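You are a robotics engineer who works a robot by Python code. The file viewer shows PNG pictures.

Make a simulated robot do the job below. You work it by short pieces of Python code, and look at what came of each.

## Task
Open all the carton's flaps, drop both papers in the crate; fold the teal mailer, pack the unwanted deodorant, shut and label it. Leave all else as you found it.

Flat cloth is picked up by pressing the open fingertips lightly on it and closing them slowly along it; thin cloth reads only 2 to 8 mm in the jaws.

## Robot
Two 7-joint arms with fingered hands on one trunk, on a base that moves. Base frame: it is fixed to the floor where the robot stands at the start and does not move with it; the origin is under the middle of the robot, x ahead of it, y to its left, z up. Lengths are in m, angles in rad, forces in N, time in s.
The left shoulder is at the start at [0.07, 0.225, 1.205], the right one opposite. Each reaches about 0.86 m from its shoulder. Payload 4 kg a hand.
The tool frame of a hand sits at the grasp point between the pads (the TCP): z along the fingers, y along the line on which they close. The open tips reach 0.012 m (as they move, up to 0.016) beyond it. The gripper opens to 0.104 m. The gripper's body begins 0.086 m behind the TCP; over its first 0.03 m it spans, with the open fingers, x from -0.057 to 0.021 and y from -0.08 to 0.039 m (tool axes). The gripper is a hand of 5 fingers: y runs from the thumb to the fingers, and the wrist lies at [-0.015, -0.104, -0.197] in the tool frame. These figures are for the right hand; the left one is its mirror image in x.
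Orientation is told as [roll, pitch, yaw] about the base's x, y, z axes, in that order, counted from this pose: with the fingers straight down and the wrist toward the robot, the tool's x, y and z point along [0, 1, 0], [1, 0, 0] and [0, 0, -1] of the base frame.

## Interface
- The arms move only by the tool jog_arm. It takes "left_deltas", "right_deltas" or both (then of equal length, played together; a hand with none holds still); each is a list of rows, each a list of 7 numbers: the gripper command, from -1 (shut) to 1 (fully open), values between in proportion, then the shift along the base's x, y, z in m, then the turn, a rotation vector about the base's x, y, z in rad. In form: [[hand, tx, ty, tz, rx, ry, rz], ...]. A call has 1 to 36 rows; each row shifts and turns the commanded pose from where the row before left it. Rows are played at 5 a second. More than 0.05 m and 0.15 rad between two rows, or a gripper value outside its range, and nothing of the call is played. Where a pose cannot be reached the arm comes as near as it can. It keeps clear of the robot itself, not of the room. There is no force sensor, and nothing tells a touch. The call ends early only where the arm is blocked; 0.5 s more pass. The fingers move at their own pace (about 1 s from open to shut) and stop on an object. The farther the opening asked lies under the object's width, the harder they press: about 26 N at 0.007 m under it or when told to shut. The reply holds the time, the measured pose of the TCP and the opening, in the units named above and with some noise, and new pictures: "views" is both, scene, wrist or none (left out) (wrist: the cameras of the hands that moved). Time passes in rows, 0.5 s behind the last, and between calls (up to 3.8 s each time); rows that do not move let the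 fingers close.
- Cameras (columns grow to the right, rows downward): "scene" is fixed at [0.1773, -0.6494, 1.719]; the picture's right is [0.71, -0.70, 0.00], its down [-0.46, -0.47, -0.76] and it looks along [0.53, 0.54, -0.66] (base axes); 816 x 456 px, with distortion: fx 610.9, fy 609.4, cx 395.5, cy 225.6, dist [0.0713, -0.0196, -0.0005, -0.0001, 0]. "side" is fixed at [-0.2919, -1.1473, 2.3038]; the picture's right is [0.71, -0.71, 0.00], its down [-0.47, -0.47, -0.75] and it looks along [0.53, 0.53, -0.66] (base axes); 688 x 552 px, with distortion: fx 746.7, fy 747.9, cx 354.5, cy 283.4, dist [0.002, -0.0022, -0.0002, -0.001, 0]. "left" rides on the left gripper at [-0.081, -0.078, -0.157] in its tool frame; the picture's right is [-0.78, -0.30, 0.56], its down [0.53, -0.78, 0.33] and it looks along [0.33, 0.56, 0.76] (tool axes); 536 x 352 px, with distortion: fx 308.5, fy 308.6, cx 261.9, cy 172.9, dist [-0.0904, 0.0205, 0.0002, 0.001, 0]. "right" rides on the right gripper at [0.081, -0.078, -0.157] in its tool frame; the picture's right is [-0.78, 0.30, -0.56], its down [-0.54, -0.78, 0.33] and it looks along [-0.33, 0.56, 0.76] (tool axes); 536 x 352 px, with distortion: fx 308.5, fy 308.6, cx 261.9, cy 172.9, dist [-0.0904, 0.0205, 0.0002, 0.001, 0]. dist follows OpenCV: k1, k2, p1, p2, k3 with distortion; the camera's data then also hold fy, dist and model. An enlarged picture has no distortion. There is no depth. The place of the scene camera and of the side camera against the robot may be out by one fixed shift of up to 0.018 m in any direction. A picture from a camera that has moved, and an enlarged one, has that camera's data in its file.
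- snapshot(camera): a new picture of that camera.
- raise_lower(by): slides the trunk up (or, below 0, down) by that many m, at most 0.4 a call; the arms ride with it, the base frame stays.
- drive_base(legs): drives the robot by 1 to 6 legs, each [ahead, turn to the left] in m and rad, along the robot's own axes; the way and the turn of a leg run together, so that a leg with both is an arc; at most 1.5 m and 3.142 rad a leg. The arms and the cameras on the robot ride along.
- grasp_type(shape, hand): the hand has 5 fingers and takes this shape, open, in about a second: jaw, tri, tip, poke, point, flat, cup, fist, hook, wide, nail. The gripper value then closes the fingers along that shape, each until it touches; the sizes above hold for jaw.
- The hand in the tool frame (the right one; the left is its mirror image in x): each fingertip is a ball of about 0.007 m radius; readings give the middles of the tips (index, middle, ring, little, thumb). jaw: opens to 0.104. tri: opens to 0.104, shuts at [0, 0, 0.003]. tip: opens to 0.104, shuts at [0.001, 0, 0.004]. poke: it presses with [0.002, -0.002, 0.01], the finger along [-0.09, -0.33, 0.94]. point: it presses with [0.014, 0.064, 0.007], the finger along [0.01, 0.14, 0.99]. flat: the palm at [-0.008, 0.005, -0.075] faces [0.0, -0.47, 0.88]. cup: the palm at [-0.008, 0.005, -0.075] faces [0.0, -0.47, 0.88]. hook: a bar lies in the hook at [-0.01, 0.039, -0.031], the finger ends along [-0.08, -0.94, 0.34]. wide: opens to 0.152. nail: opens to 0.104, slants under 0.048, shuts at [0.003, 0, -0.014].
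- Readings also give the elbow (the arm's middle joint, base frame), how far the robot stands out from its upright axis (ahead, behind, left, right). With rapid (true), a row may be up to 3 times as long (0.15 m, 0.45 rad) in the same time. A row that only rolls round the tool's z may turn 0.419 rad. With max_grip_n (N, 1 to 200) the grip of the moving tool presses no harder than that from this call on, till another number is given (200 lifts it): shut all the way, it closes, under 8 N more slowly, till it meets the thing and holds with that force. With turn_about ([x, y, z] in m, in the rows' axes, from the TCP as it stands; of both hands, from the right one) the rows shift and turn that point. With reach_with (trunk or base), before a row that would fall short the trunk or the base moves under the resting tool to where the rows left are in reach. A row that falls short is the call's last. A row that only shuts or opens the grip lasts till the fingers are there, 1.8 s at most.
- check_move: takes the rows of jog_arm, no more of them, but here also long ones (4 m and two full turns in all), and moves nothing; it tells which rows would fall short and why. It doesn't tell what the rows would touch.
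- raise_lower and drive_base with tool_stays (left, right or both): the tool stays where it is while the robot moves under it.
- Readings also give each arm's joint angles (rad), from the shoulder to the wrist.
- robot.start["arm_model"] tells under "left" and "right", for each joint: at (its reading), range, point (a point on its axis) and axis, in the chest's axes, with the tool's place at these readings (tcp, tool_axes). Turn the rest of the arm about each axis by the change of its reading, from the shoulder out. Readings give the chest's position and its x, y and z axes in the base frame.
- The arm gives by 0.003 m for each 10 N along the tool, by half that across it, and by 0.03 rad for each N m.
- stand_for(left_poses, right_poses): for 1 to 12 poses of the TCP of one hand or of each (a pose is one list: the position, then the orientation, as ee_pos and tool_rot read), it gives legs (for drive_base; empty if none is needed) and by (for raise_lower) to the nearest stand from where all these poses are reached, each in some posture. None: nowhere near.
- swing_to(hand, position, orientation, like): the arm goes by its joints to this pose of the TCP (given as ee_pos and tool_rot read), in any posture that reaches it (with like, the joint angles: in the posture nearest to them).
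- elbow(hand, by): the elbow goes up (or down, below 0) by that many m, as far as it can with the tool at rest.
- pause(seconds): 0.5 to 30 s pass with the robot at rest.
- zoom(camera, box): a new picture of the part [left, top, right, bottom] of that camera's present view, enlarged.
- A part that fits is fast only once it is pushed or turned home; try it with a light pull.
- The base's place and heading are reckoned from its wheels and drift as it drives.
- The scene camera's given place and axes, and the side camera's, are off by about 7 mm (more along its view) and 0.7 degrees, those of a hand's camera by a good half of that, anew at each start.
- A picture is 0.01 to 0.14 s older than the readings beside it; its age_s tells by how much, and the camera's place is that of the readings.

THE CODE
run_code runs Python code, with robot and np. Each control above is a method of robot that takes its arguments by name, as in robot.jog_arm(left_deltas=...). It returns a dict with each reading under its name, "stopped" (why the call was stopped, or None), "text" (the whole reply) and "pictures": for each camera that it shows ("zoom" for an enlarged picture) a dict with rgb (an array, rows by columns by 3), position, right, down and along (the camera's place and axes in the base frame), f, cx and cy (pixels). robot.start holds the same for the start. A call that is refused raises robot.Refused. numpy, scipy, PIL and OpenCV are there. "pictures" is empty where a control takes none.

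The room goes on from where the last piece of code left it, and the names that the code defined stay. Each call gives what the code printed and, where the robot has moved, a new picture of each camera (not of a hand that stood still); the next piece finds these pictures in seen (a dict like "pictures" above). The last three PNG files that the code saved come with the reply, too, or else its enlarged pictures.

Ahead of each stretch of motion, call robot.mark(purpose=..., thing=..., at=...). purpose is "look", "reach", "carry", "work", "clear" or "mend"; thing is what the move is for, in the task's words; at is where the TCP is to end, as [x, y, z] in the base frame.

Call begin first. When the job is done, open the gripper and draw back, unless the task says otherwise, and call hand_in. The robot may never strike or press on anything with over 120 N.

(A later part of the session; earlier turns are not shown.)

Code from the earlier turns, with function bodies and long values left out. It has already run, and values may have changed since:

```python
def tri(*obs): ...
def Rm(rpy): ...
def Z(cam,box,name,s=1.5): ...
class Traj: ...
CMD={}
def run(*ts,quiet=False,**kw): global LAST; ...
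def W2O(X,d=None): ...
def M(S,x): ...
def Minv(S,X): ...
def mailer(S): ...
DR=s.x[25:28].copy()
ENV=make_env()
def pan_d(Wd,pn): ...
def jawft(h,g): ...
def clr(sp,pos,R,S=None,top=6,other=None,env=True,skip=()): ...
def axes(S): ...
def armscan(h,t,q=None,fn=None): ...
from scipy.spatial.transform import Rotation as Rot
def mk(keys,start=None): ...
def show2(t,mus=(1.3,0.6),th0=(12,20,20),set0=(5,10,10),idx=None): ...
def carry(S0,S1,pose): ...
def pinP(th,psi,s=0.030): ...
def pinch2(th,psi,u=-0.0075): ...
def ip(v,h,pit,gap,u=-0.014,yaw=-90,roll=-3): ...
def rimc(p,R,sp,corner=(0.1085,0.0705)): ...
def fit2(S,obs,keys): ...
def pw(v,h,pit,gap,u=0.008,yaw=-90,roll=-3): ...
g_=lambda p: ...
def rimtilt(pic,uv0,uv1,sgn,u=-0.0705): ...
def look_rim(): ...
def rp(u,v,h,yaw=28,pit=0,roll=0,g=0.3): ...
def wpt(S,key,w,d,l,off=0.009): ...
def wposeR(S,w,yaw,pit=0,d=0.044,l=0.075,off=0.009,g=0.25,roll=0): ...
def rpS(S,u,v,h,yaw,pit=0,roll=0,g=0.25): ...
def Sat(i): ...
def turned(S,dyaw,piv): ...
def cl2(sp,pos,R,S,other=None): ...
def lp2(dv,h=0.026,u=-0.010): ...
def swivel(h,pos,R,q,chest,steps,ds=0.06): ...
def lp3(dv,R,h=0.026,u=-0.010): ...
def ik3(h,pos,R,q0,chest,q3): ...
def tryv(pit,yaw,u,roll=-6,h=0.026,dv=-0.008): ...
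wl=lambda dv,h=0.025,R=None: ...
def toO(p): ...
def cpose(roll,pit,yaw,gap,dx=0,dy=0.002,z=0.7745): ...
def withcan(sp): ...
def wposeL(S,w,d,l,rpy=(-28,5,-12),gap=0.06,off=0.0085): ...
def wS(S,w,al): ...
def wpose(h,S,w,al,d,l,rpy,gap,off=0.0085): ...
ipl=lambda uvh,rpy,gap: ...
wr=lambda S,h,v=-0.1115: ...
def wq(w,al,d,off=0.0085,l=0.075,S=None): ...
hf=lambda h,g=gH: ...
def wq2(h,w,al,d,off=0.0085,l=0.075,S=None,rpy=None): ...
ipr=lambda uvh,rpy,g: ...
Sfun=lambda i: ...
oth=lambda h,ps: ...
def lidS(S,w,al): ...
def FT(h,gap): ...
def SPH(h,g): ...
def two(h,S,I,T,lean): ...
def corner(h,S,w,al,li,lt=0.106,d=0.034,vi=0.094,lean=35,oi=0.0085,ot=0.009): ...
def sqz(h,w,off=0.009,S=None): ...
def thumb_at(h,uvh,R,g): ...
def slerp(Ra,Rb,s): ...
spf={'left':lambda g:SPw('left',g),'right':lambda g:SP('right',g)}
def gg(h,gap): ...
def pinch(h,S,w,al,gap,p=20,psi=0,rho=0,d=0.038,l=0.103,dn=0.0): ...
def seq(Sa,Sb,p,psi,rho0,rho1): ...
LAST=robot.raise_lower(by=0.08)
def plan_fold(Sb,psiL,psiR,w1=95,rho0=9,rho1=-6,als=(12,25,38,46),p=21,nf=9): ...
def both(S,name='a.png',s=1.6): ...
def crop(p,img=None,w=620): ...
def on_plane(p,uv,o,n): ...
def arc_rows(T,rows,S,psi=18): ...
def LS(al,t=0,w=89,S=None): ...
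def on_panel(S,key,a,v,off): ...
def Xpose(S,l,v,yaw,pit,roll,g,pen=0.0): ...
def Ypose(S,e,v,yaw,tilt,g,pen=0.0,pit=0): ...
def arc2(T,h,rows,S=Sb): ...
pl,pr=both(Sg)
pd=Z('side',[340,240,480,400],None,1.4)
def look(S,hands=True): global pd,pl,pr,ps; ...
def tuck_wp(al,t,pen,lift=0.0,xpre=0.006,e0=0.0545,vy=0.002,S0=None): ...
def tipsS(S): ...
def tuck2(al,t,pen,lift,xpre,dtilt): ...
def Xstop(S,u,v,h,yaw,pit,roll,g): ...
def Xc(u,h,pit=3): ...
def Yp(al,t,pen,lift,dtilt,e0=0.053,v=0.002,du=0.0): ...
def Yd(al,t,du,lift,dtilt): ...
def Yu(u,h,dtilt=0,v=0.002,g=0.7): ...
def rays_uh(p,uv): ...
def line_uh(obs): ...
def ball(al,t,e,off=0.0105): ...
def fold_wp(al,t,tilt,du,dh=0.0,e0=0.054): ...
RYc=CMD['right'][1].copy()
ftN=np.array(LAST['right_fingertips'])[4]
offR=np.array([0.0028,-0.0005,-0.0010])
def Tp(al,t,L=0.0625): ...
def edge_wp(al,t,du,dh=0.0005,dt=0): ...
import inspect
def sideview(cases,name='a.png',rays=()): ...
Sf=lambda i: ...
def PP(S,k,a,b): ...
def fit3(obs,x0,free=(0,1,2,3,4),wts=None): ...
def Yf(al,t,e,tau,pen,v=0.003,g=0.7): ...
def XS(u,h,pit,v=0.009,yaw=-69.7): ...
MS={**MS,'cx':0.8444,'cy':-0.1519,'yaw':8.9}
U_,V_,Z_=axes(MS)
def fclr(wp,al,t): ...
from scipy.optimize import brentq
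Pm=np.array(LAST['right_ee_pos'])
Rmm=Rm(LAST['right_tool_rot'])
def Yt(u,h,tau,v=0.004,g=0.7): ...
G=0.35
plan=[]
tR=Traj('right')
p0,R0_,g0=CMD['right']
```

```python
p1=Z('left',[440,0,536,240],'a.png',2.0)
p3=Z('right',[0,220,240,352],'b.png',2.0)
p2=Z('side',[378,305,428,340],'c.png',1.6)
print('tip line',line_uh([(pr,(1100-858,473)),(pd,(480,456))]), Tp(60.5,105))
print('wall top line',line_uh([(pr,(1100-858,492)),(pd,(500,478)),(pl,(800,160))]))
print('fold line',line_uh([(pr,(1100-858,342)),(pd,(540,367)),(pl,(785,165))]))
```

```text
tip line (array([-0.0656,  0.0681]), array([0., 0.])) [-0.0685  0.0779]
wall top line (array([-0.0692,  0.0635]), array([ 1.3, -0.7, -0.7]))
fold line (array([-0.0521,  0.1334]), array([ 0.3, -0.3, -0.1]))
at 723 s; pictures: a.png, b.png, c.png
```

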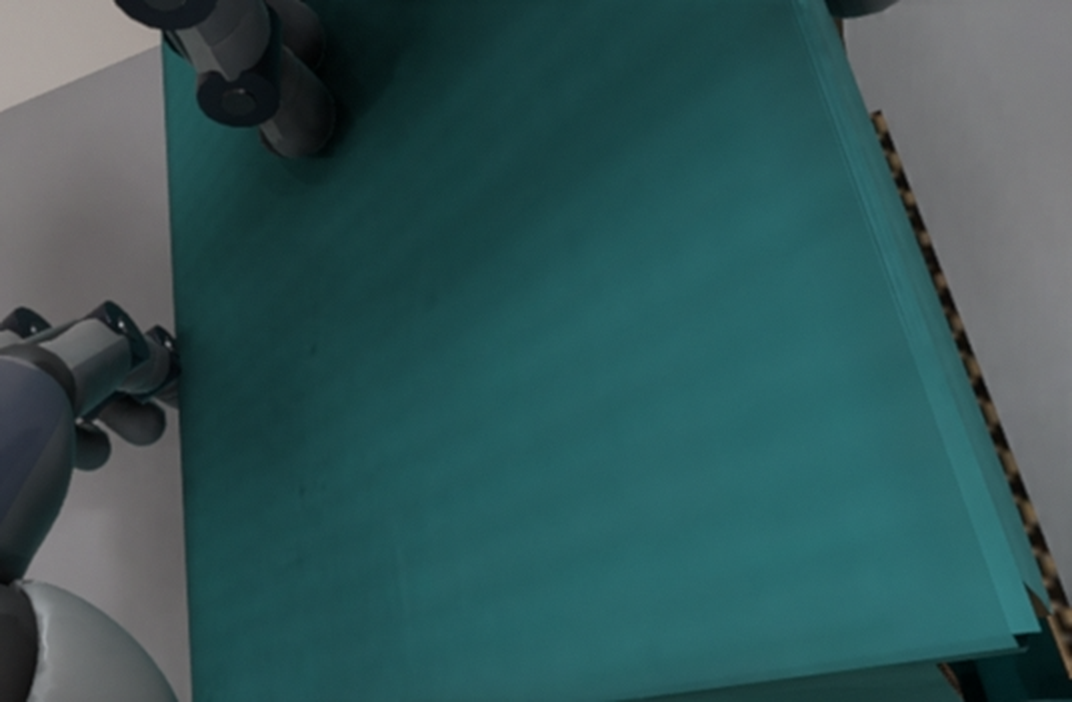

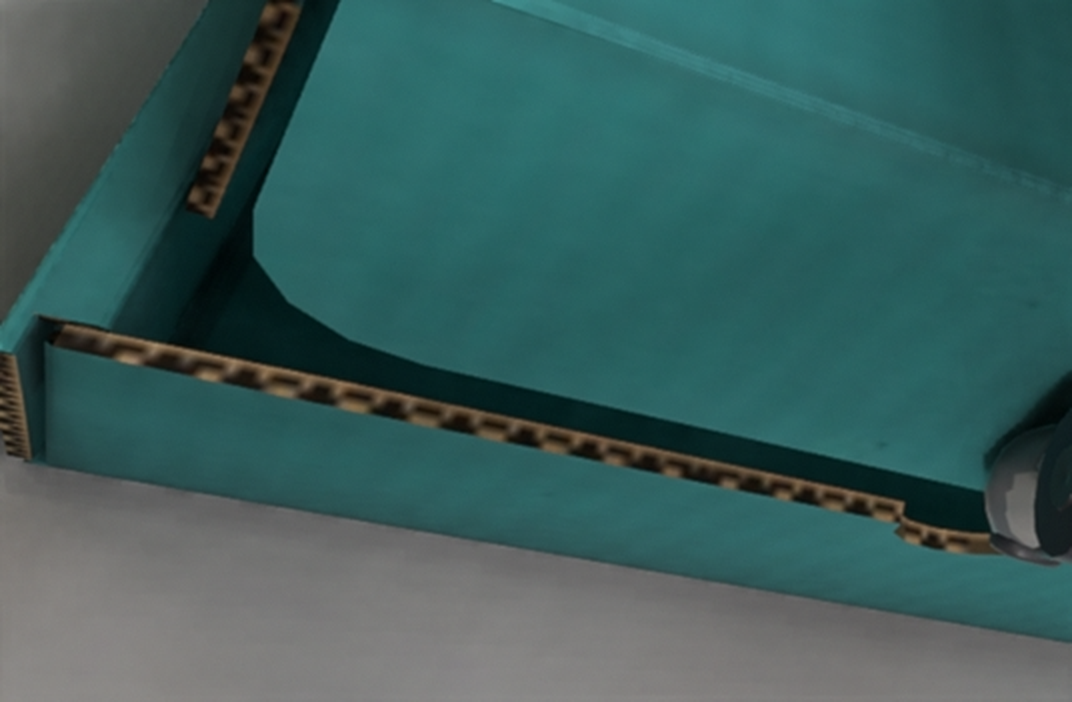

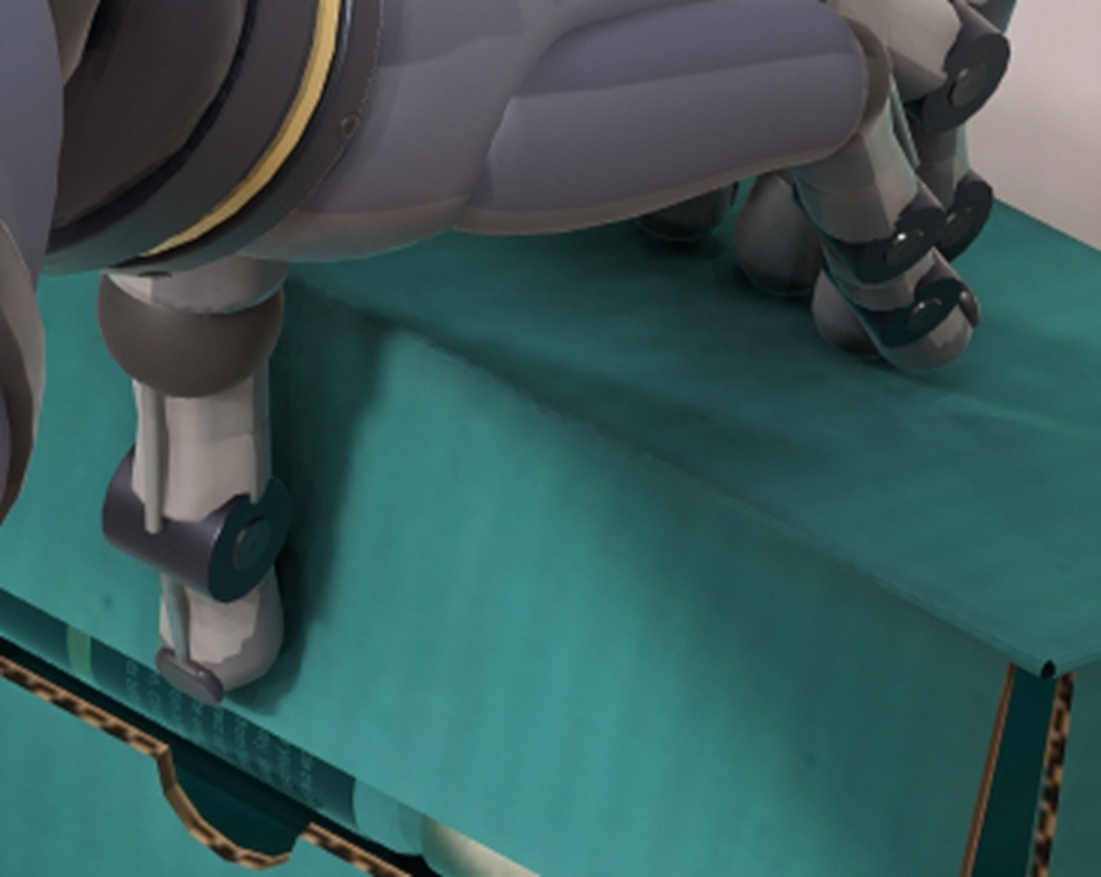

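```python
G=0.2; plan=[]
for al,t,e,c in [(60.5,110,0.0455,-0.003),(64,109.5,0.045,-0.003),(68,106,0.0445,-0.003)]:
    f=lambda ta: fclr(Yf(al,t,e,ta,0.009,v=0.005,g=G),al,t)[0]-c
    ta=brentq(f,-15,25); wp=Yf(al,t,e,ta,0.009,v=0.005,g=G); plan.append(wp)
    print(al,t,'tau %.1f'%ta,'l %.3f'%fclr(wp,al,t)[1],np.round(wp[0]-CMD['right'][0],4))
tR=Traj('right'); tR.add(*plan[0]); tR.hold(1)
tR.via(plan[1:3],n=5,v=0.005,smooth=0.003)
robot.mark(purpose='work',thing='lid of the teal mailer: lower the tuck flap behind the front wall',at=[float(x) for x in tR.p[-1]])
run(tR,views='none')
look(LS(69,108,88)); tipsS(LS(69,108,88))
```

```text
60.5 110 tau 11.9 l 0.073 [0.0015 0.0009 0.0002]
64 109.5 tau 15.0 l 0.073 [-0.0008  0.0006 -0.0054]
68 106 tau 19.3 l 0.076 [-0.0055 -0.0002 -0.0114]
TEXT: ["right joints allow a turn about the tool's z of: [1.396, -5.585]"]
t 724.4 stopped None chest [0.3453, 0.0577, 1.3726] base [0.3462, 0.0576, -0.084]
  right jaw pos [0.8133, -0.1589, 0.8464] rpy [  3.  -19.4  -2. ] gap 0.0711 err mm [-2.6 -0.1  2.8] deg [ 0.1 -0.1 -0.1]
    q [0.007, 0.569, -0.716, 1.707, -0.456, -0.642, 1.196] elbow [0.3992, -0.34, 1.085]
left [[-0.5, -0.7, -0.7], [0.1, 0.7, -2.1], [0.5, 0.1, -0.6], [-0.4, 0.5, -2.1], [0.5, 0.3, 0.1]]
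right [[0.3, -1.1, -0.1], [0.7, 3.1, -0.3], [1.2, 1.7, 0.6], [-0.2, -1.5, 2.8], [-1.2, -4.8, 2.4]]
left 0 uvh [0.0793 0.0098 0.0562] lid a -0.0114 off -0.0082
left 1 uvh [0.0962 0.0141 0.0557] lid a -0.0273 off -0.0026
right 4 uvh [-0.0711  0.0045  0.0759] tuck a 0.0437 off 0.0070
at 724 s; pictures: scene, right, side, b.png, c.png, a.png
```

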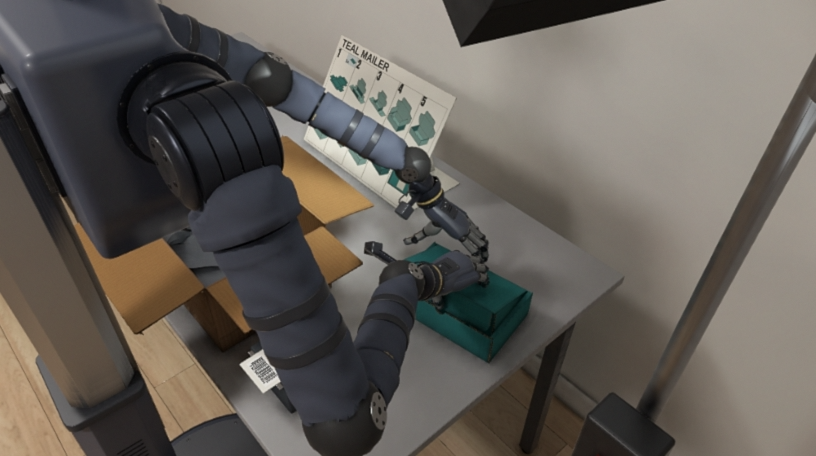

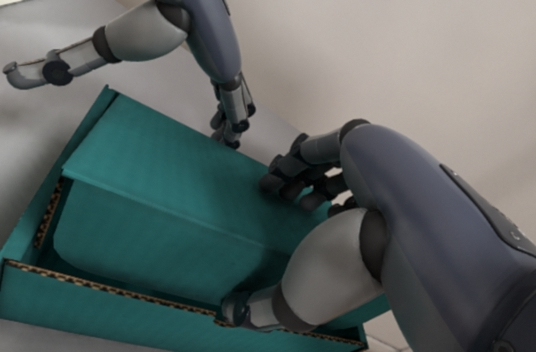

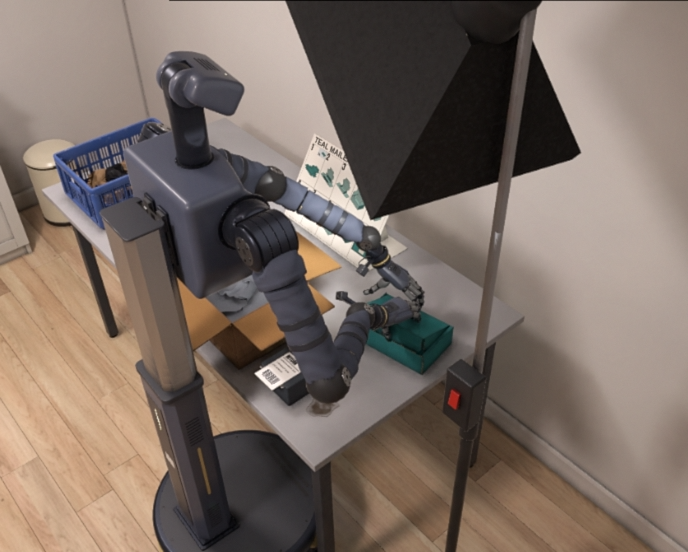

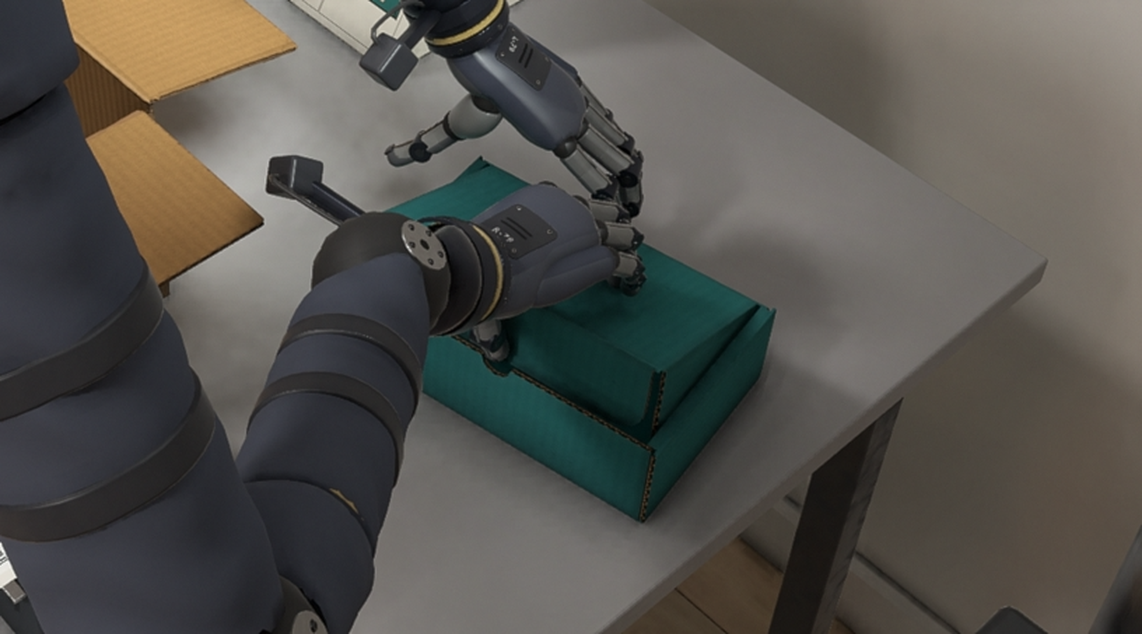

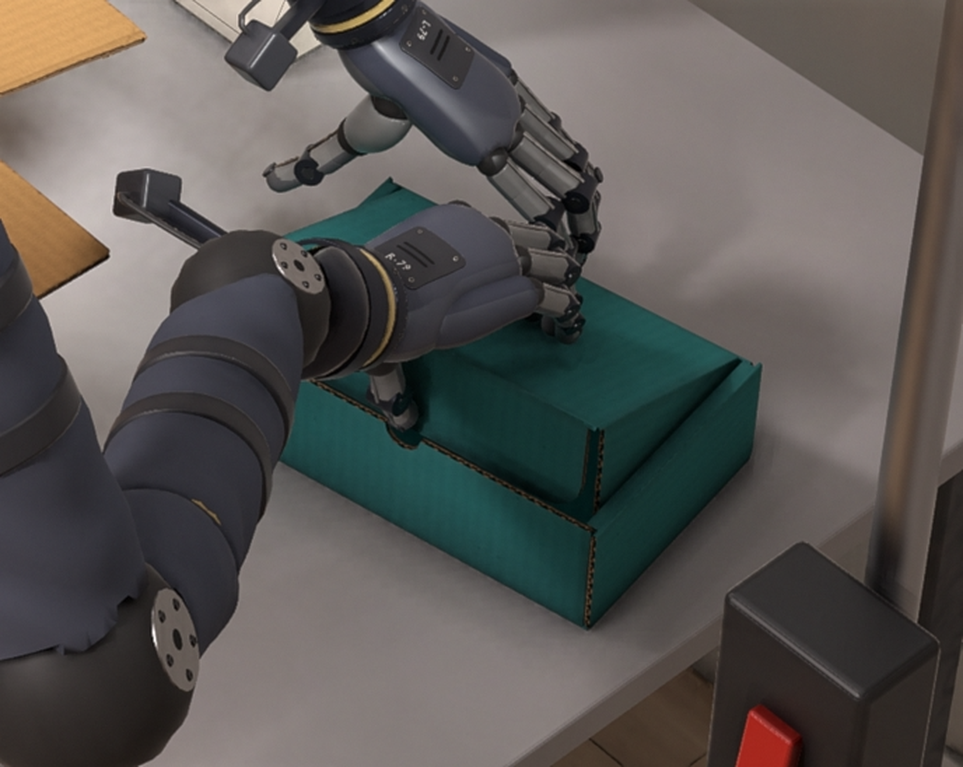

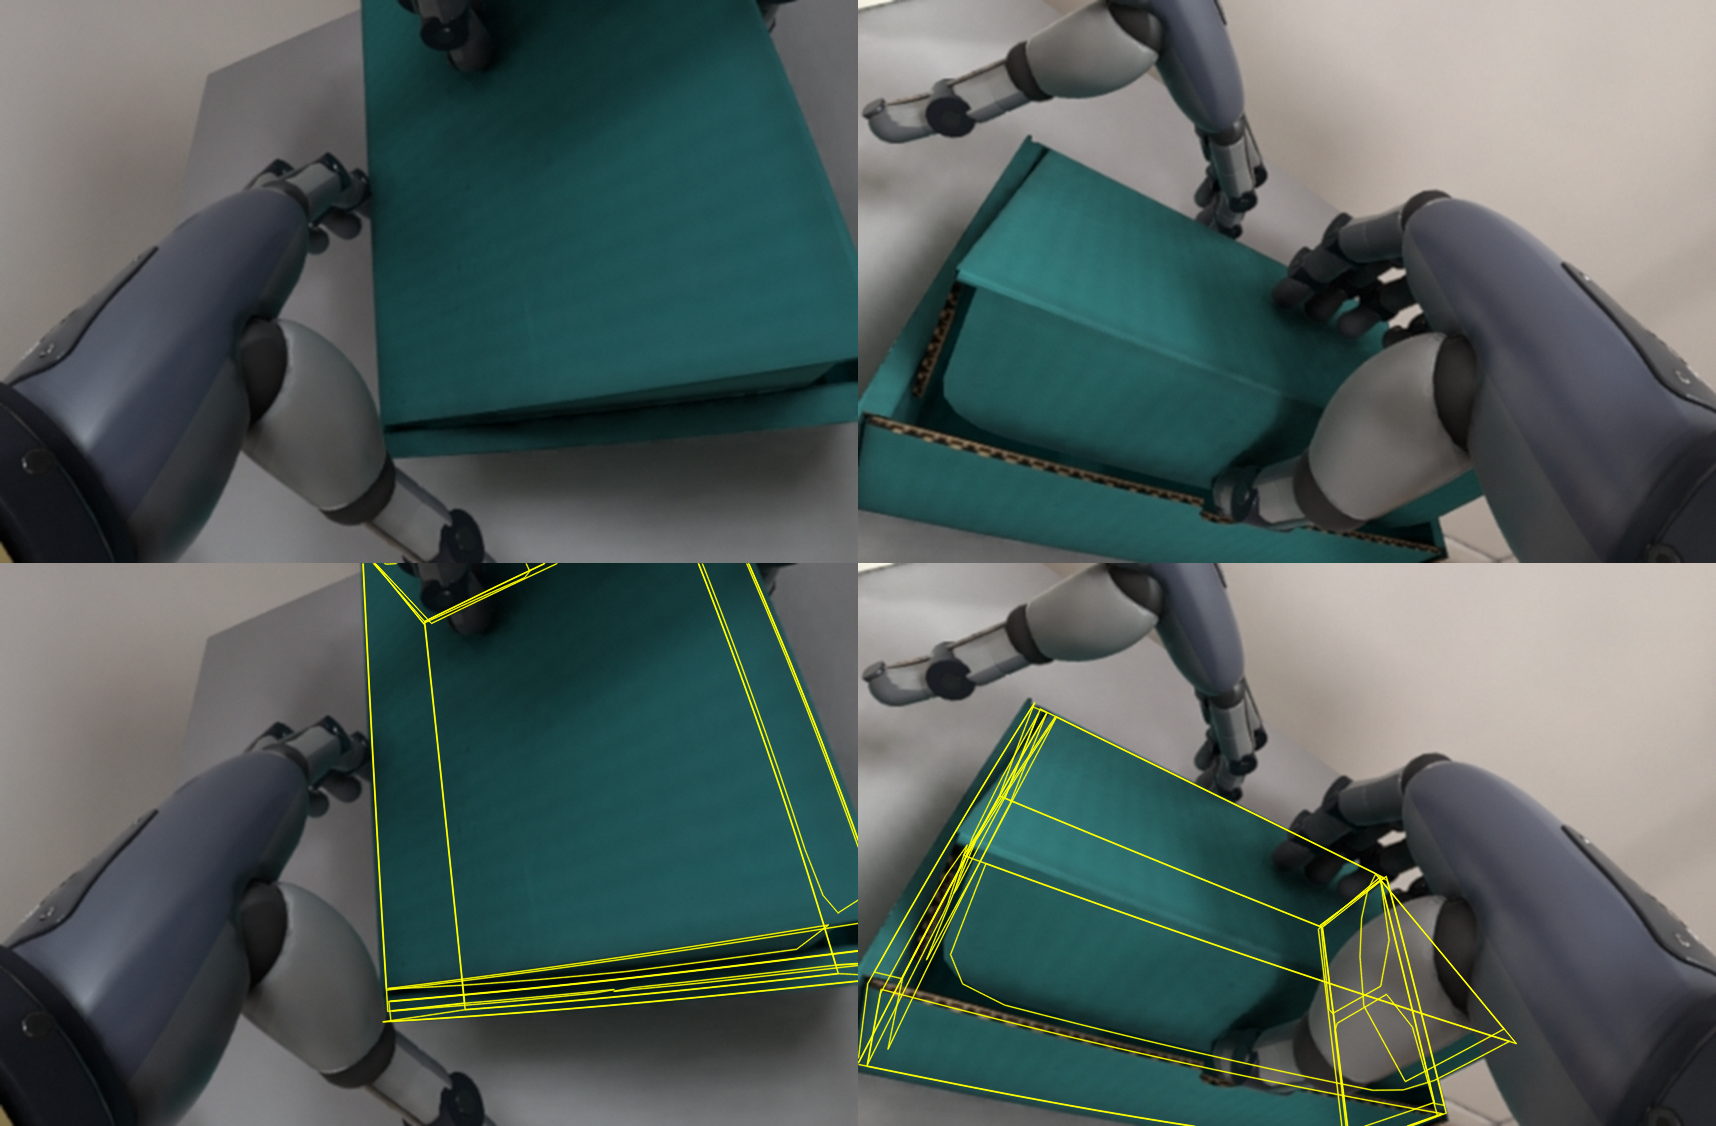

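```python
p3=Z('right',[0,220,240,352],'b.png',2.0)
p2=Z('side',[378,310,428,345],'c.png',1.6)
print('tip line',line_uh([(pr,(1100-858,455)),(pd,(480,465))]), Tp(67,108))
print('wall top line',line_uh([(pr,(1100-858,477)),(pd,(500,478))]))
print('fold line',line_uh([(pr,(1100-858,327)),(pd,(540,399)),(pl,(823,165))]))
Pm=np.array(LAST['right_ee_pos']); Rmm=Rm(LAST['right_tool_rot'])
print([np.round(Minv(MS,Pm+Rmm@f),4).tolist() for f in np.array(LAST['right_fingertips'])])
```

```text
tip line (array([-0.0557,  0.0495]), array([ 0., -0.])) [-0.0655  0.0616]
wall top line (array([-0.0709,  0.0667]), array([ 0., -0.]))
fold line (array([-0.059 ,  0.1211]), array([-0.3,  0.3,  0. ]))
[[0.0047, -0.0026, 0.1046], [0.0059, -0.0197, 0.1048], [0.0017, -0.0354, 0.1068], [-0.0097, -0.0506, 0.1178], [-0.0711, 0.0045, 0.0759]]
at 724 s; pictures: b.png, c.png
```

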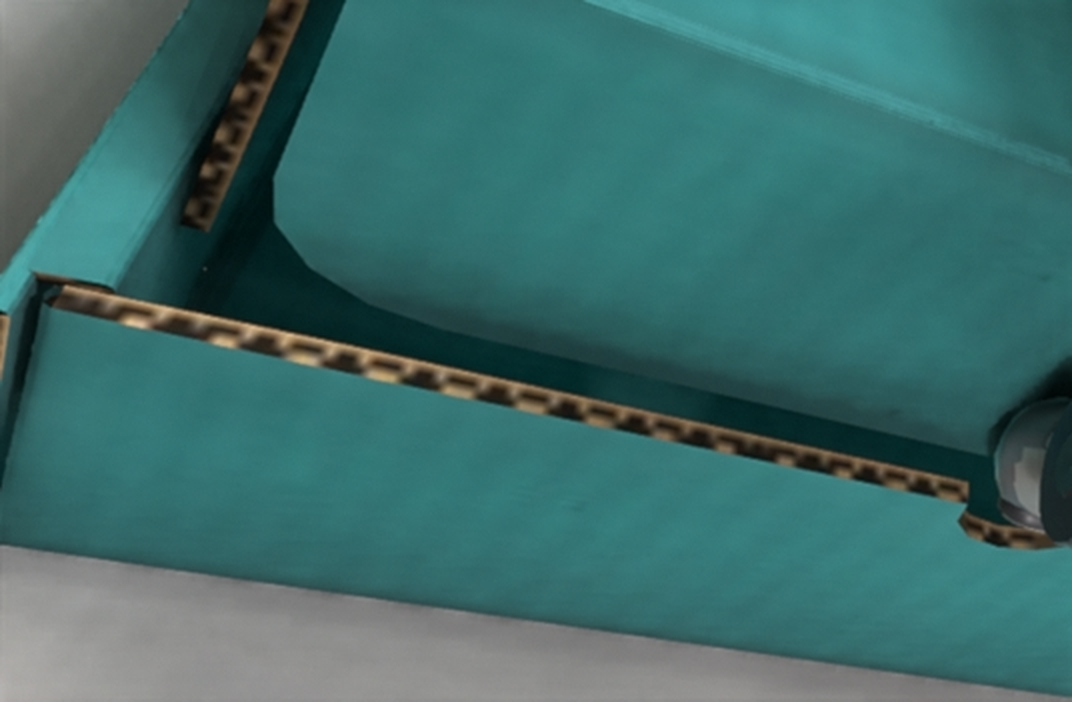

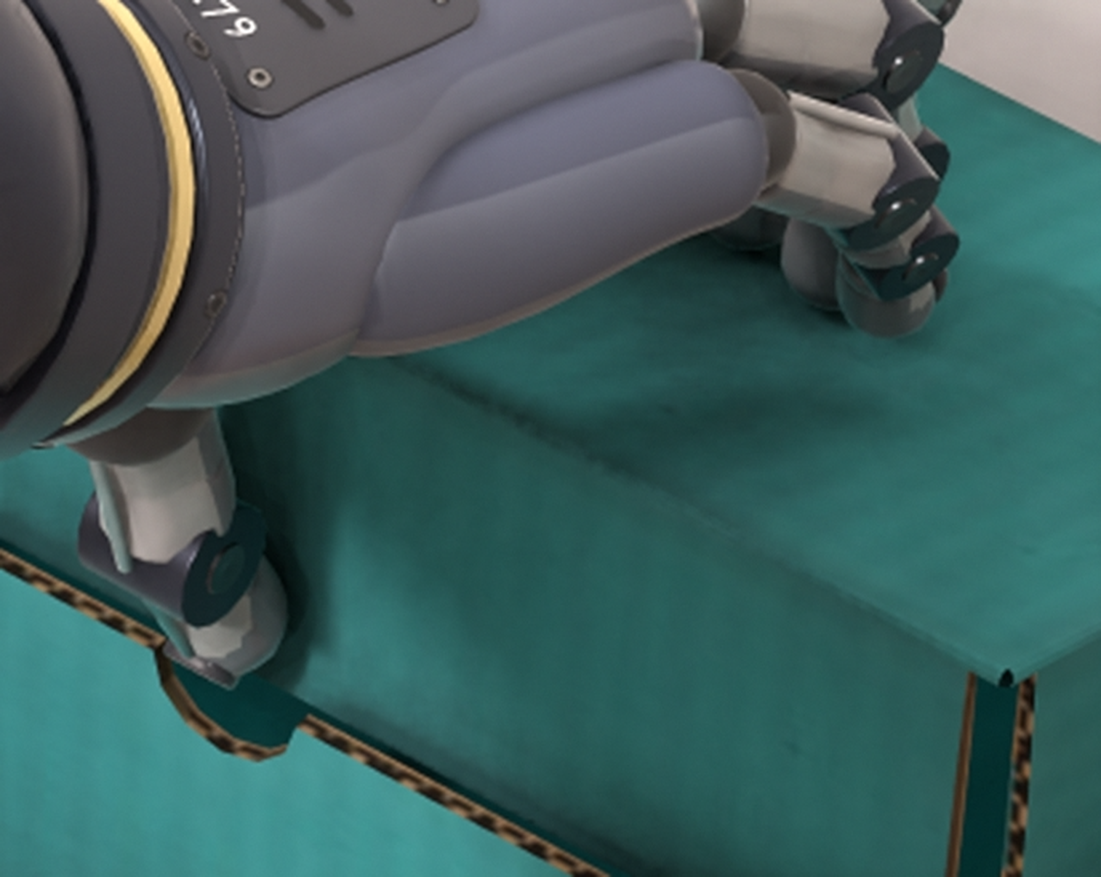

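```python
def Yp(al,l,tau,g,pre,v=-0.019):
    R=Rot.from_rotvec(V_*np.radians(-(tau-22.4))).as_matrix()@RYc
    return (on_panel(LS(al,100,88),'lid',l,v,0.0085-pre)-R@np.array(jawft('right',g))[1]+offR,R,g)
o,A,B,_=mailer(LS(68,100,88))['lid']; x=CMD['right'][0]-offR+CMD['right'][1]@np.array(jawft('right',0.2))[1]
print('now l %.4f off %.4f'%((x-o)@A,-(x-o)@np.cross(A,B)),np.round(Minv(MS,x),4))
tR=Traj('right')
tR.via([Yp(73,0.0765,11,0.2,0.0035)],n=3,ease=(True,False))
tR.add(*Yp(75.5,0.0765,8,0.45,0.004))
tR.via([Yp(83,0.0765,4,0.45,0.0045),Yp(91,0.0765,2,0.45,0.005)],n=6,v=0.005,smooth=0.003,ease=(False,True))
als=[68,69.2,71,73,75.5,78,81,84,87,89.5,91]
for i in range(len(tR.p)):
    print(i,np.round(Minv(MS,tR.p[i]-offR+tR.R[i]@np.array(jawft('right',tR.g[i]))[4])[[0,2]],4),clr(spf['right'](tR.g[i]),tR.p[i]-offR,tR.R[i],LS(als[i],max(90,108-(als[i]-68)*2),88),top=4,other=(spf['left'](0.9),CMD['left'][0],CMD['left'][1]),skip=('lid',)))
print(armscan('right',tR)[0])
```

```text
now l 0.0763 off 0.0055 [ 0.0029 -0.0191  0.1017]
0 [-0.0675  0.0781] -5.0 tuck th3- | 0.7 F thN+ | 1.5 tuck th2- | 3.9 F th3+
1 [-0.0688  0.0789] -5.4 tuck th3- | 0.8 F thN+ | 0.9 tuck th2- | 3.9 F th3+
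2 [-0.071   0.0804] -5.3 tuck th3- | 0.6 tuck th2- | 2.9 F thN- | 4.4 F th3+
3 [-0.0732  0.082 ] -4.9 tuck th3- | 0.6 tuck th2- | 5.4 tuck thN- | 5.5 F thN-
4 [-0.0877  0.0805] 7.3 tuck th3- | 9.6 F th3- | 10.8 tuck th2- | 18.1 F thN-
5 [-0.089   0.0787] 7.8 tuck th3- | 9.4 F th3- | 10.9 tuck th2- | 19.2 F thN-
6 [-0.0901  0.077 ] 9.5 F th3- | 9.7 tuck th3- | 11.4 tuck th2- | 20.2 F thN-
7 [-0.0909  0.0747] 9.2 F th3- | 10.9 tuck th3- | 13.0 tuck th2- | 20.7 F th2-
8 [-0.0914  0.0721] 8.8 F th3- | 11.5 tuck th3- | 15.4 tuck th2- | 18.6 F th2-
9 [-0.0918  0.0694] 8.7 F th3- | 11.9 tuck th3- | 16.6 F th2- | 17.8 tuck th2-
10 [-0.0919  0.0682] 8.9 F th3- | 12.3 tuck th3- | 15.7 F th2- | 19.7 tuck th2-
[197, 191, 181, 173, 168, 166, 165, 164, 164, 165, 165]
at 724 s; pictures: none, as the robot has not moved
```

```python
tR=Traj('right')
tR.via([Yp(73,0.0765,8.5,0.2,0.0035)],n=3,ease=(False,False))
tR.add(*Yp(75.5,0.0765,5.5,0.45,0.004))
tR.via([Yp(83,0.0765,2.5,0.45,0.0045),Yp(91,0.0765,1,0.45,0.005)],n=6,v=0.005,smooth=0.003,ease=(False,True))
robot.mark(purpose='work',thing='lid of the teal mailer: press it shut',at=[float(x) for x in tR.p[-1]])
run(tR,views='none')
look(LS(90,90,88))
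Pm=np.array(LAST['right_ee_pos']); Rmm=Rm(LAST['right_tool_rot'])
print([np.round(Minv(MS,Pm+Rmm@f),4).tolist() for f in np.array(LAST['right_fingertips'])])
```

```text
TEXT: ["right joints allow a turn about the tool's z of: [1.92, -0.873]"]
t 726.9 stopped None chest [0.3443, 0.0579, 1.373] base [0.3462, 0.0576, -0.084]
  right jaw pos [0.7996, -0.1588, 0.8278] rpy [-0.2 -2.3 -1.3] gap 0.0735 err mm [-1.2  1.1  4.5] deg [ 0.2 -1.   0. ]
    q [0.201, 0.606, -0.862, 1.686, -0.009, -0.901, 0.96] elbow [0.4488, -0.355, 1.099]
left [[-0.5, -0.7, -0.7], [0.1, 0.7, -2.1], [0.5, 0.1, -0.6], [-0.4, 0.5, -2.1], [0.5, 0.3, 0.1]]
right [[-0.1, -3.3, 0.9], [1.1, 1.2, -1.2], [0.6, -2.0, 1.7], [-0.3, -3.6, 4.7], [-0.8, -0.1, 0.5]]
[[-0.0034, -0.0014, 0.0739], [-0.0018, -0.0178, 0.0756], [-0.0071, -0.0343, 0.0767], [-0.0136, -0.0492, 0.0907], [-0.0904, 0.0074, 0.0719]]
at 727 s; pictures: scene, right, side, b.png, c.png, a.png
```

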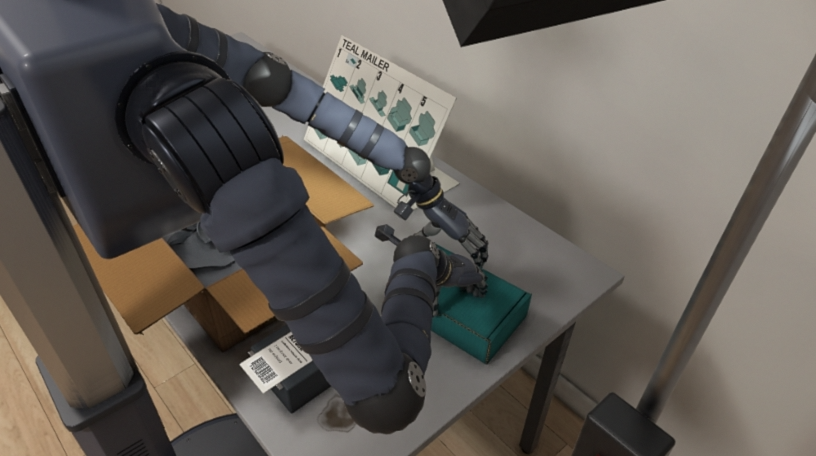

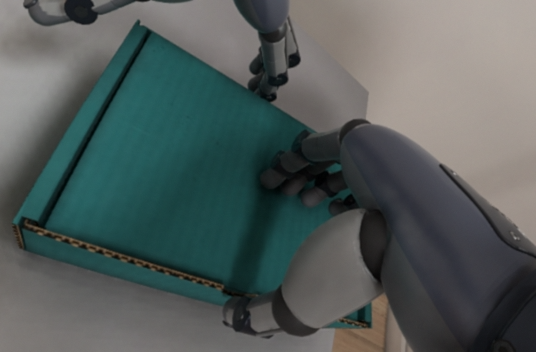

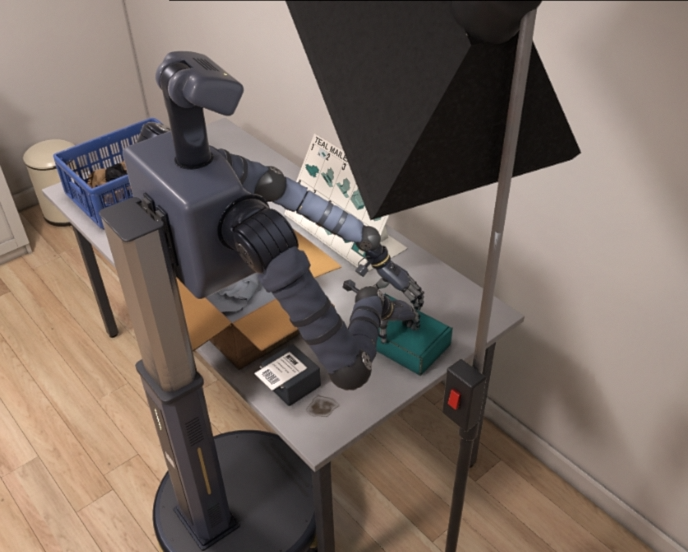

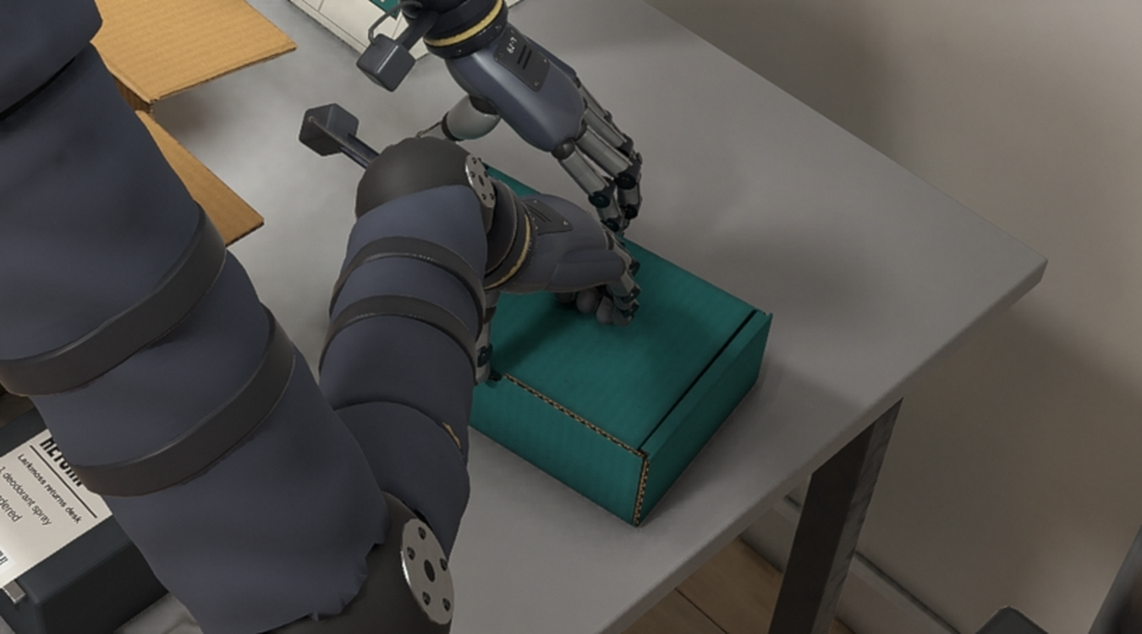

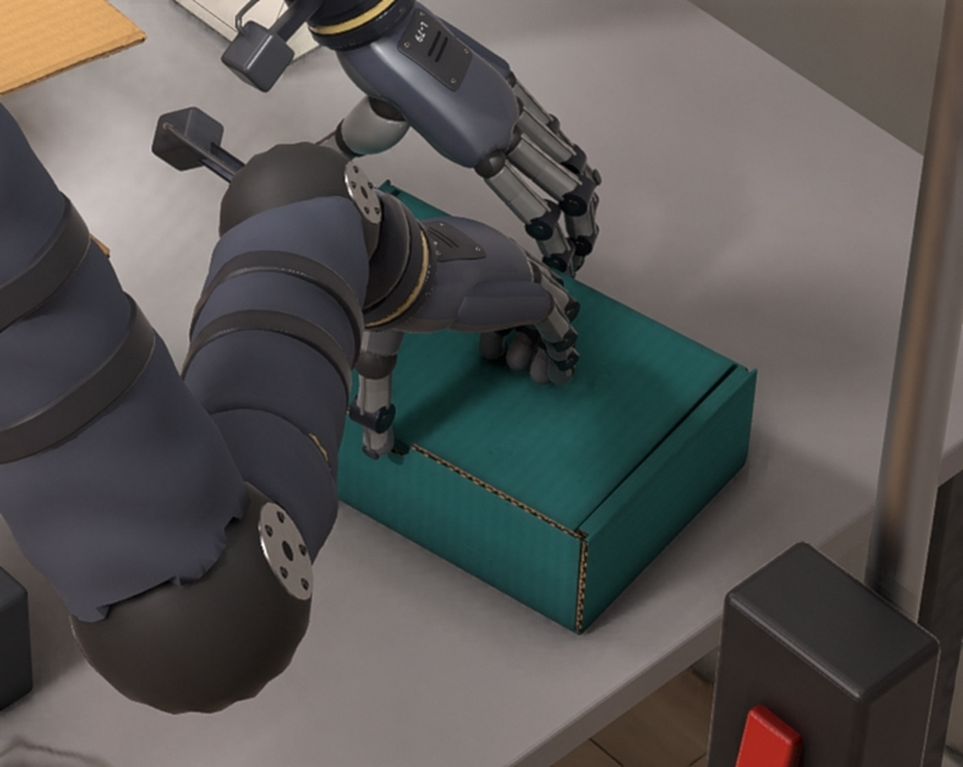

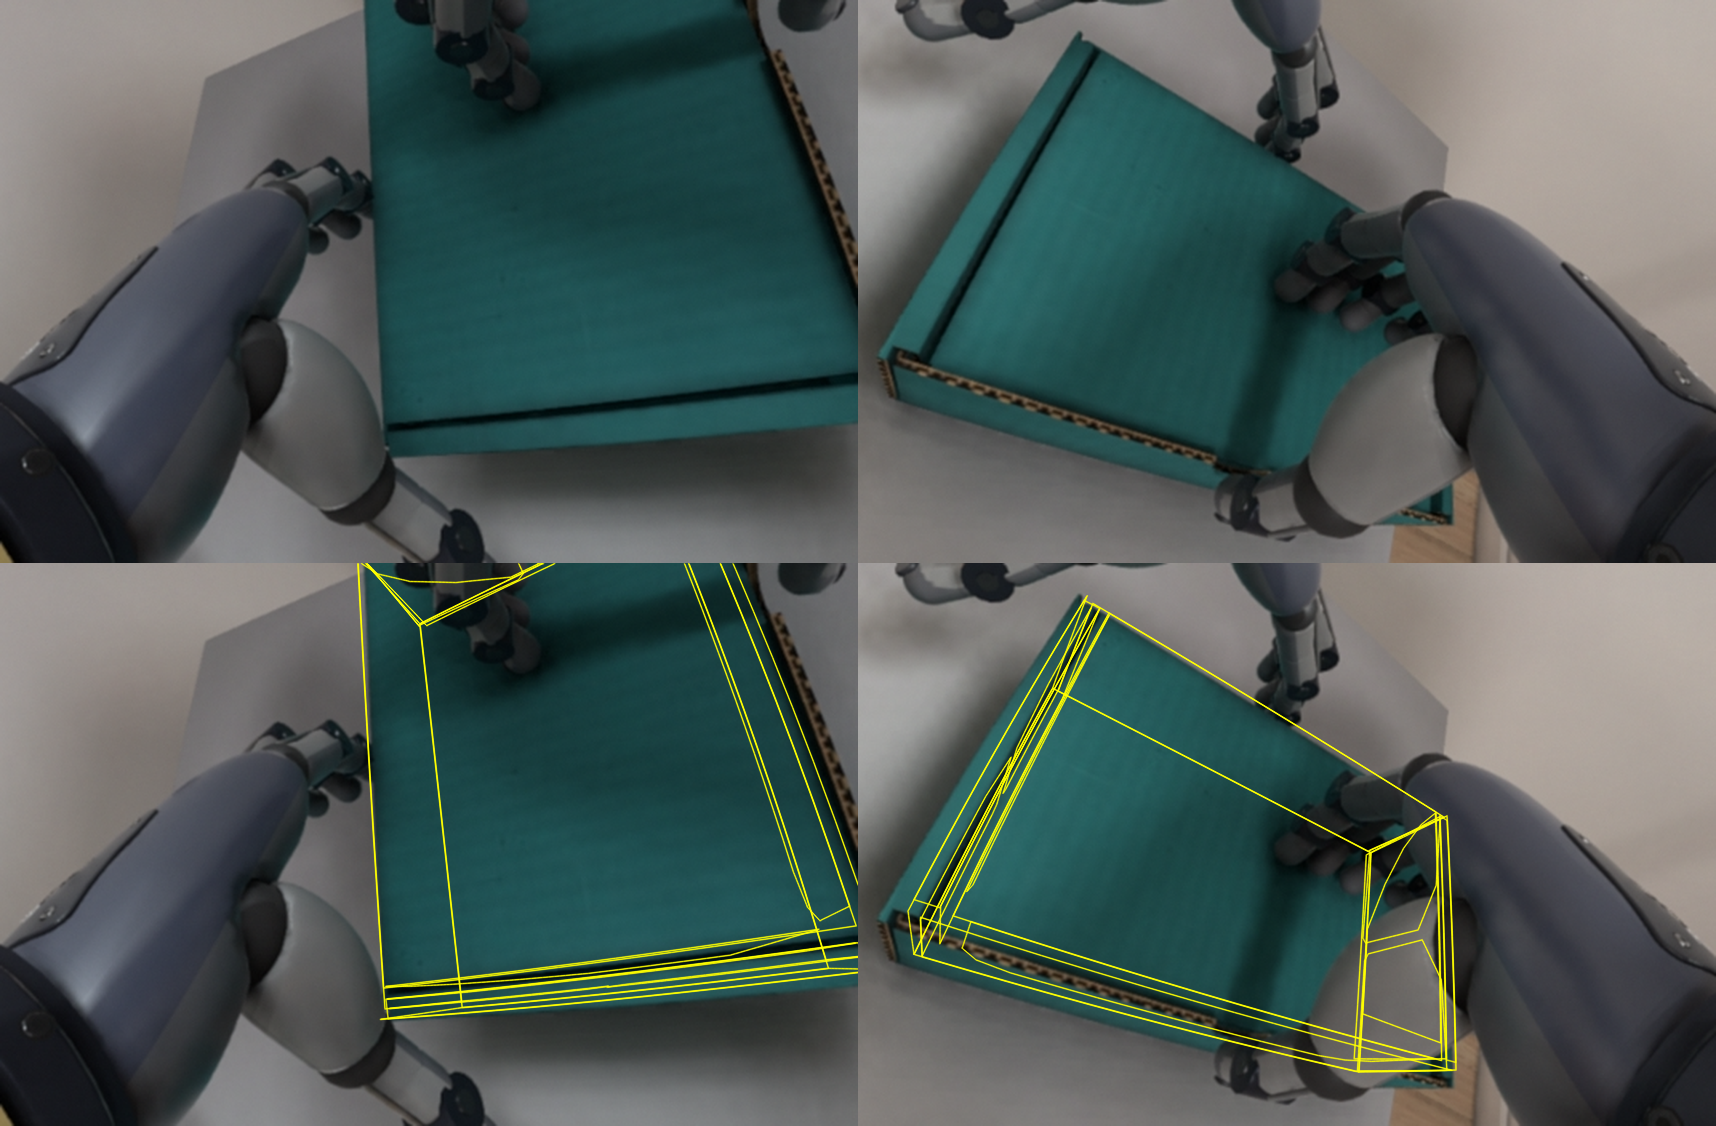

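```python
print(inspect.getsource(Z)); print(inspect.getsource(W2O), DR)
q1=Z('side',[245,335,335,415],'a.png',1.6)
q2=Z('scene',[225,315,345,425],'b.png',1.6)
q3=Z('scene',[290,30,470,210],'c.png',1.8)
print(list(ENV.keys()))
```

```text
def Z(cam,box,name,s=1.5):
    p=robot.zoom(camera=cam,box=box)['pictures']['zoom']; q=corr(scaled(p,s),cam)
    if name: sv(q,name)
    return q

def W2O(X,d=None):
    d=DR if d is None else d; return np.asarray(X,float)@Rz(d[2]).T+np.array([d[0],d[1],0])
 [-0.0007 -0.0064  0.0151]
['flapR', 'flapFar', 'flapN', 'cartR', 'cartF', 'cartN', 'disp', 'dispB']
at 727 s; pictures: a.png, b.png, c.png
```

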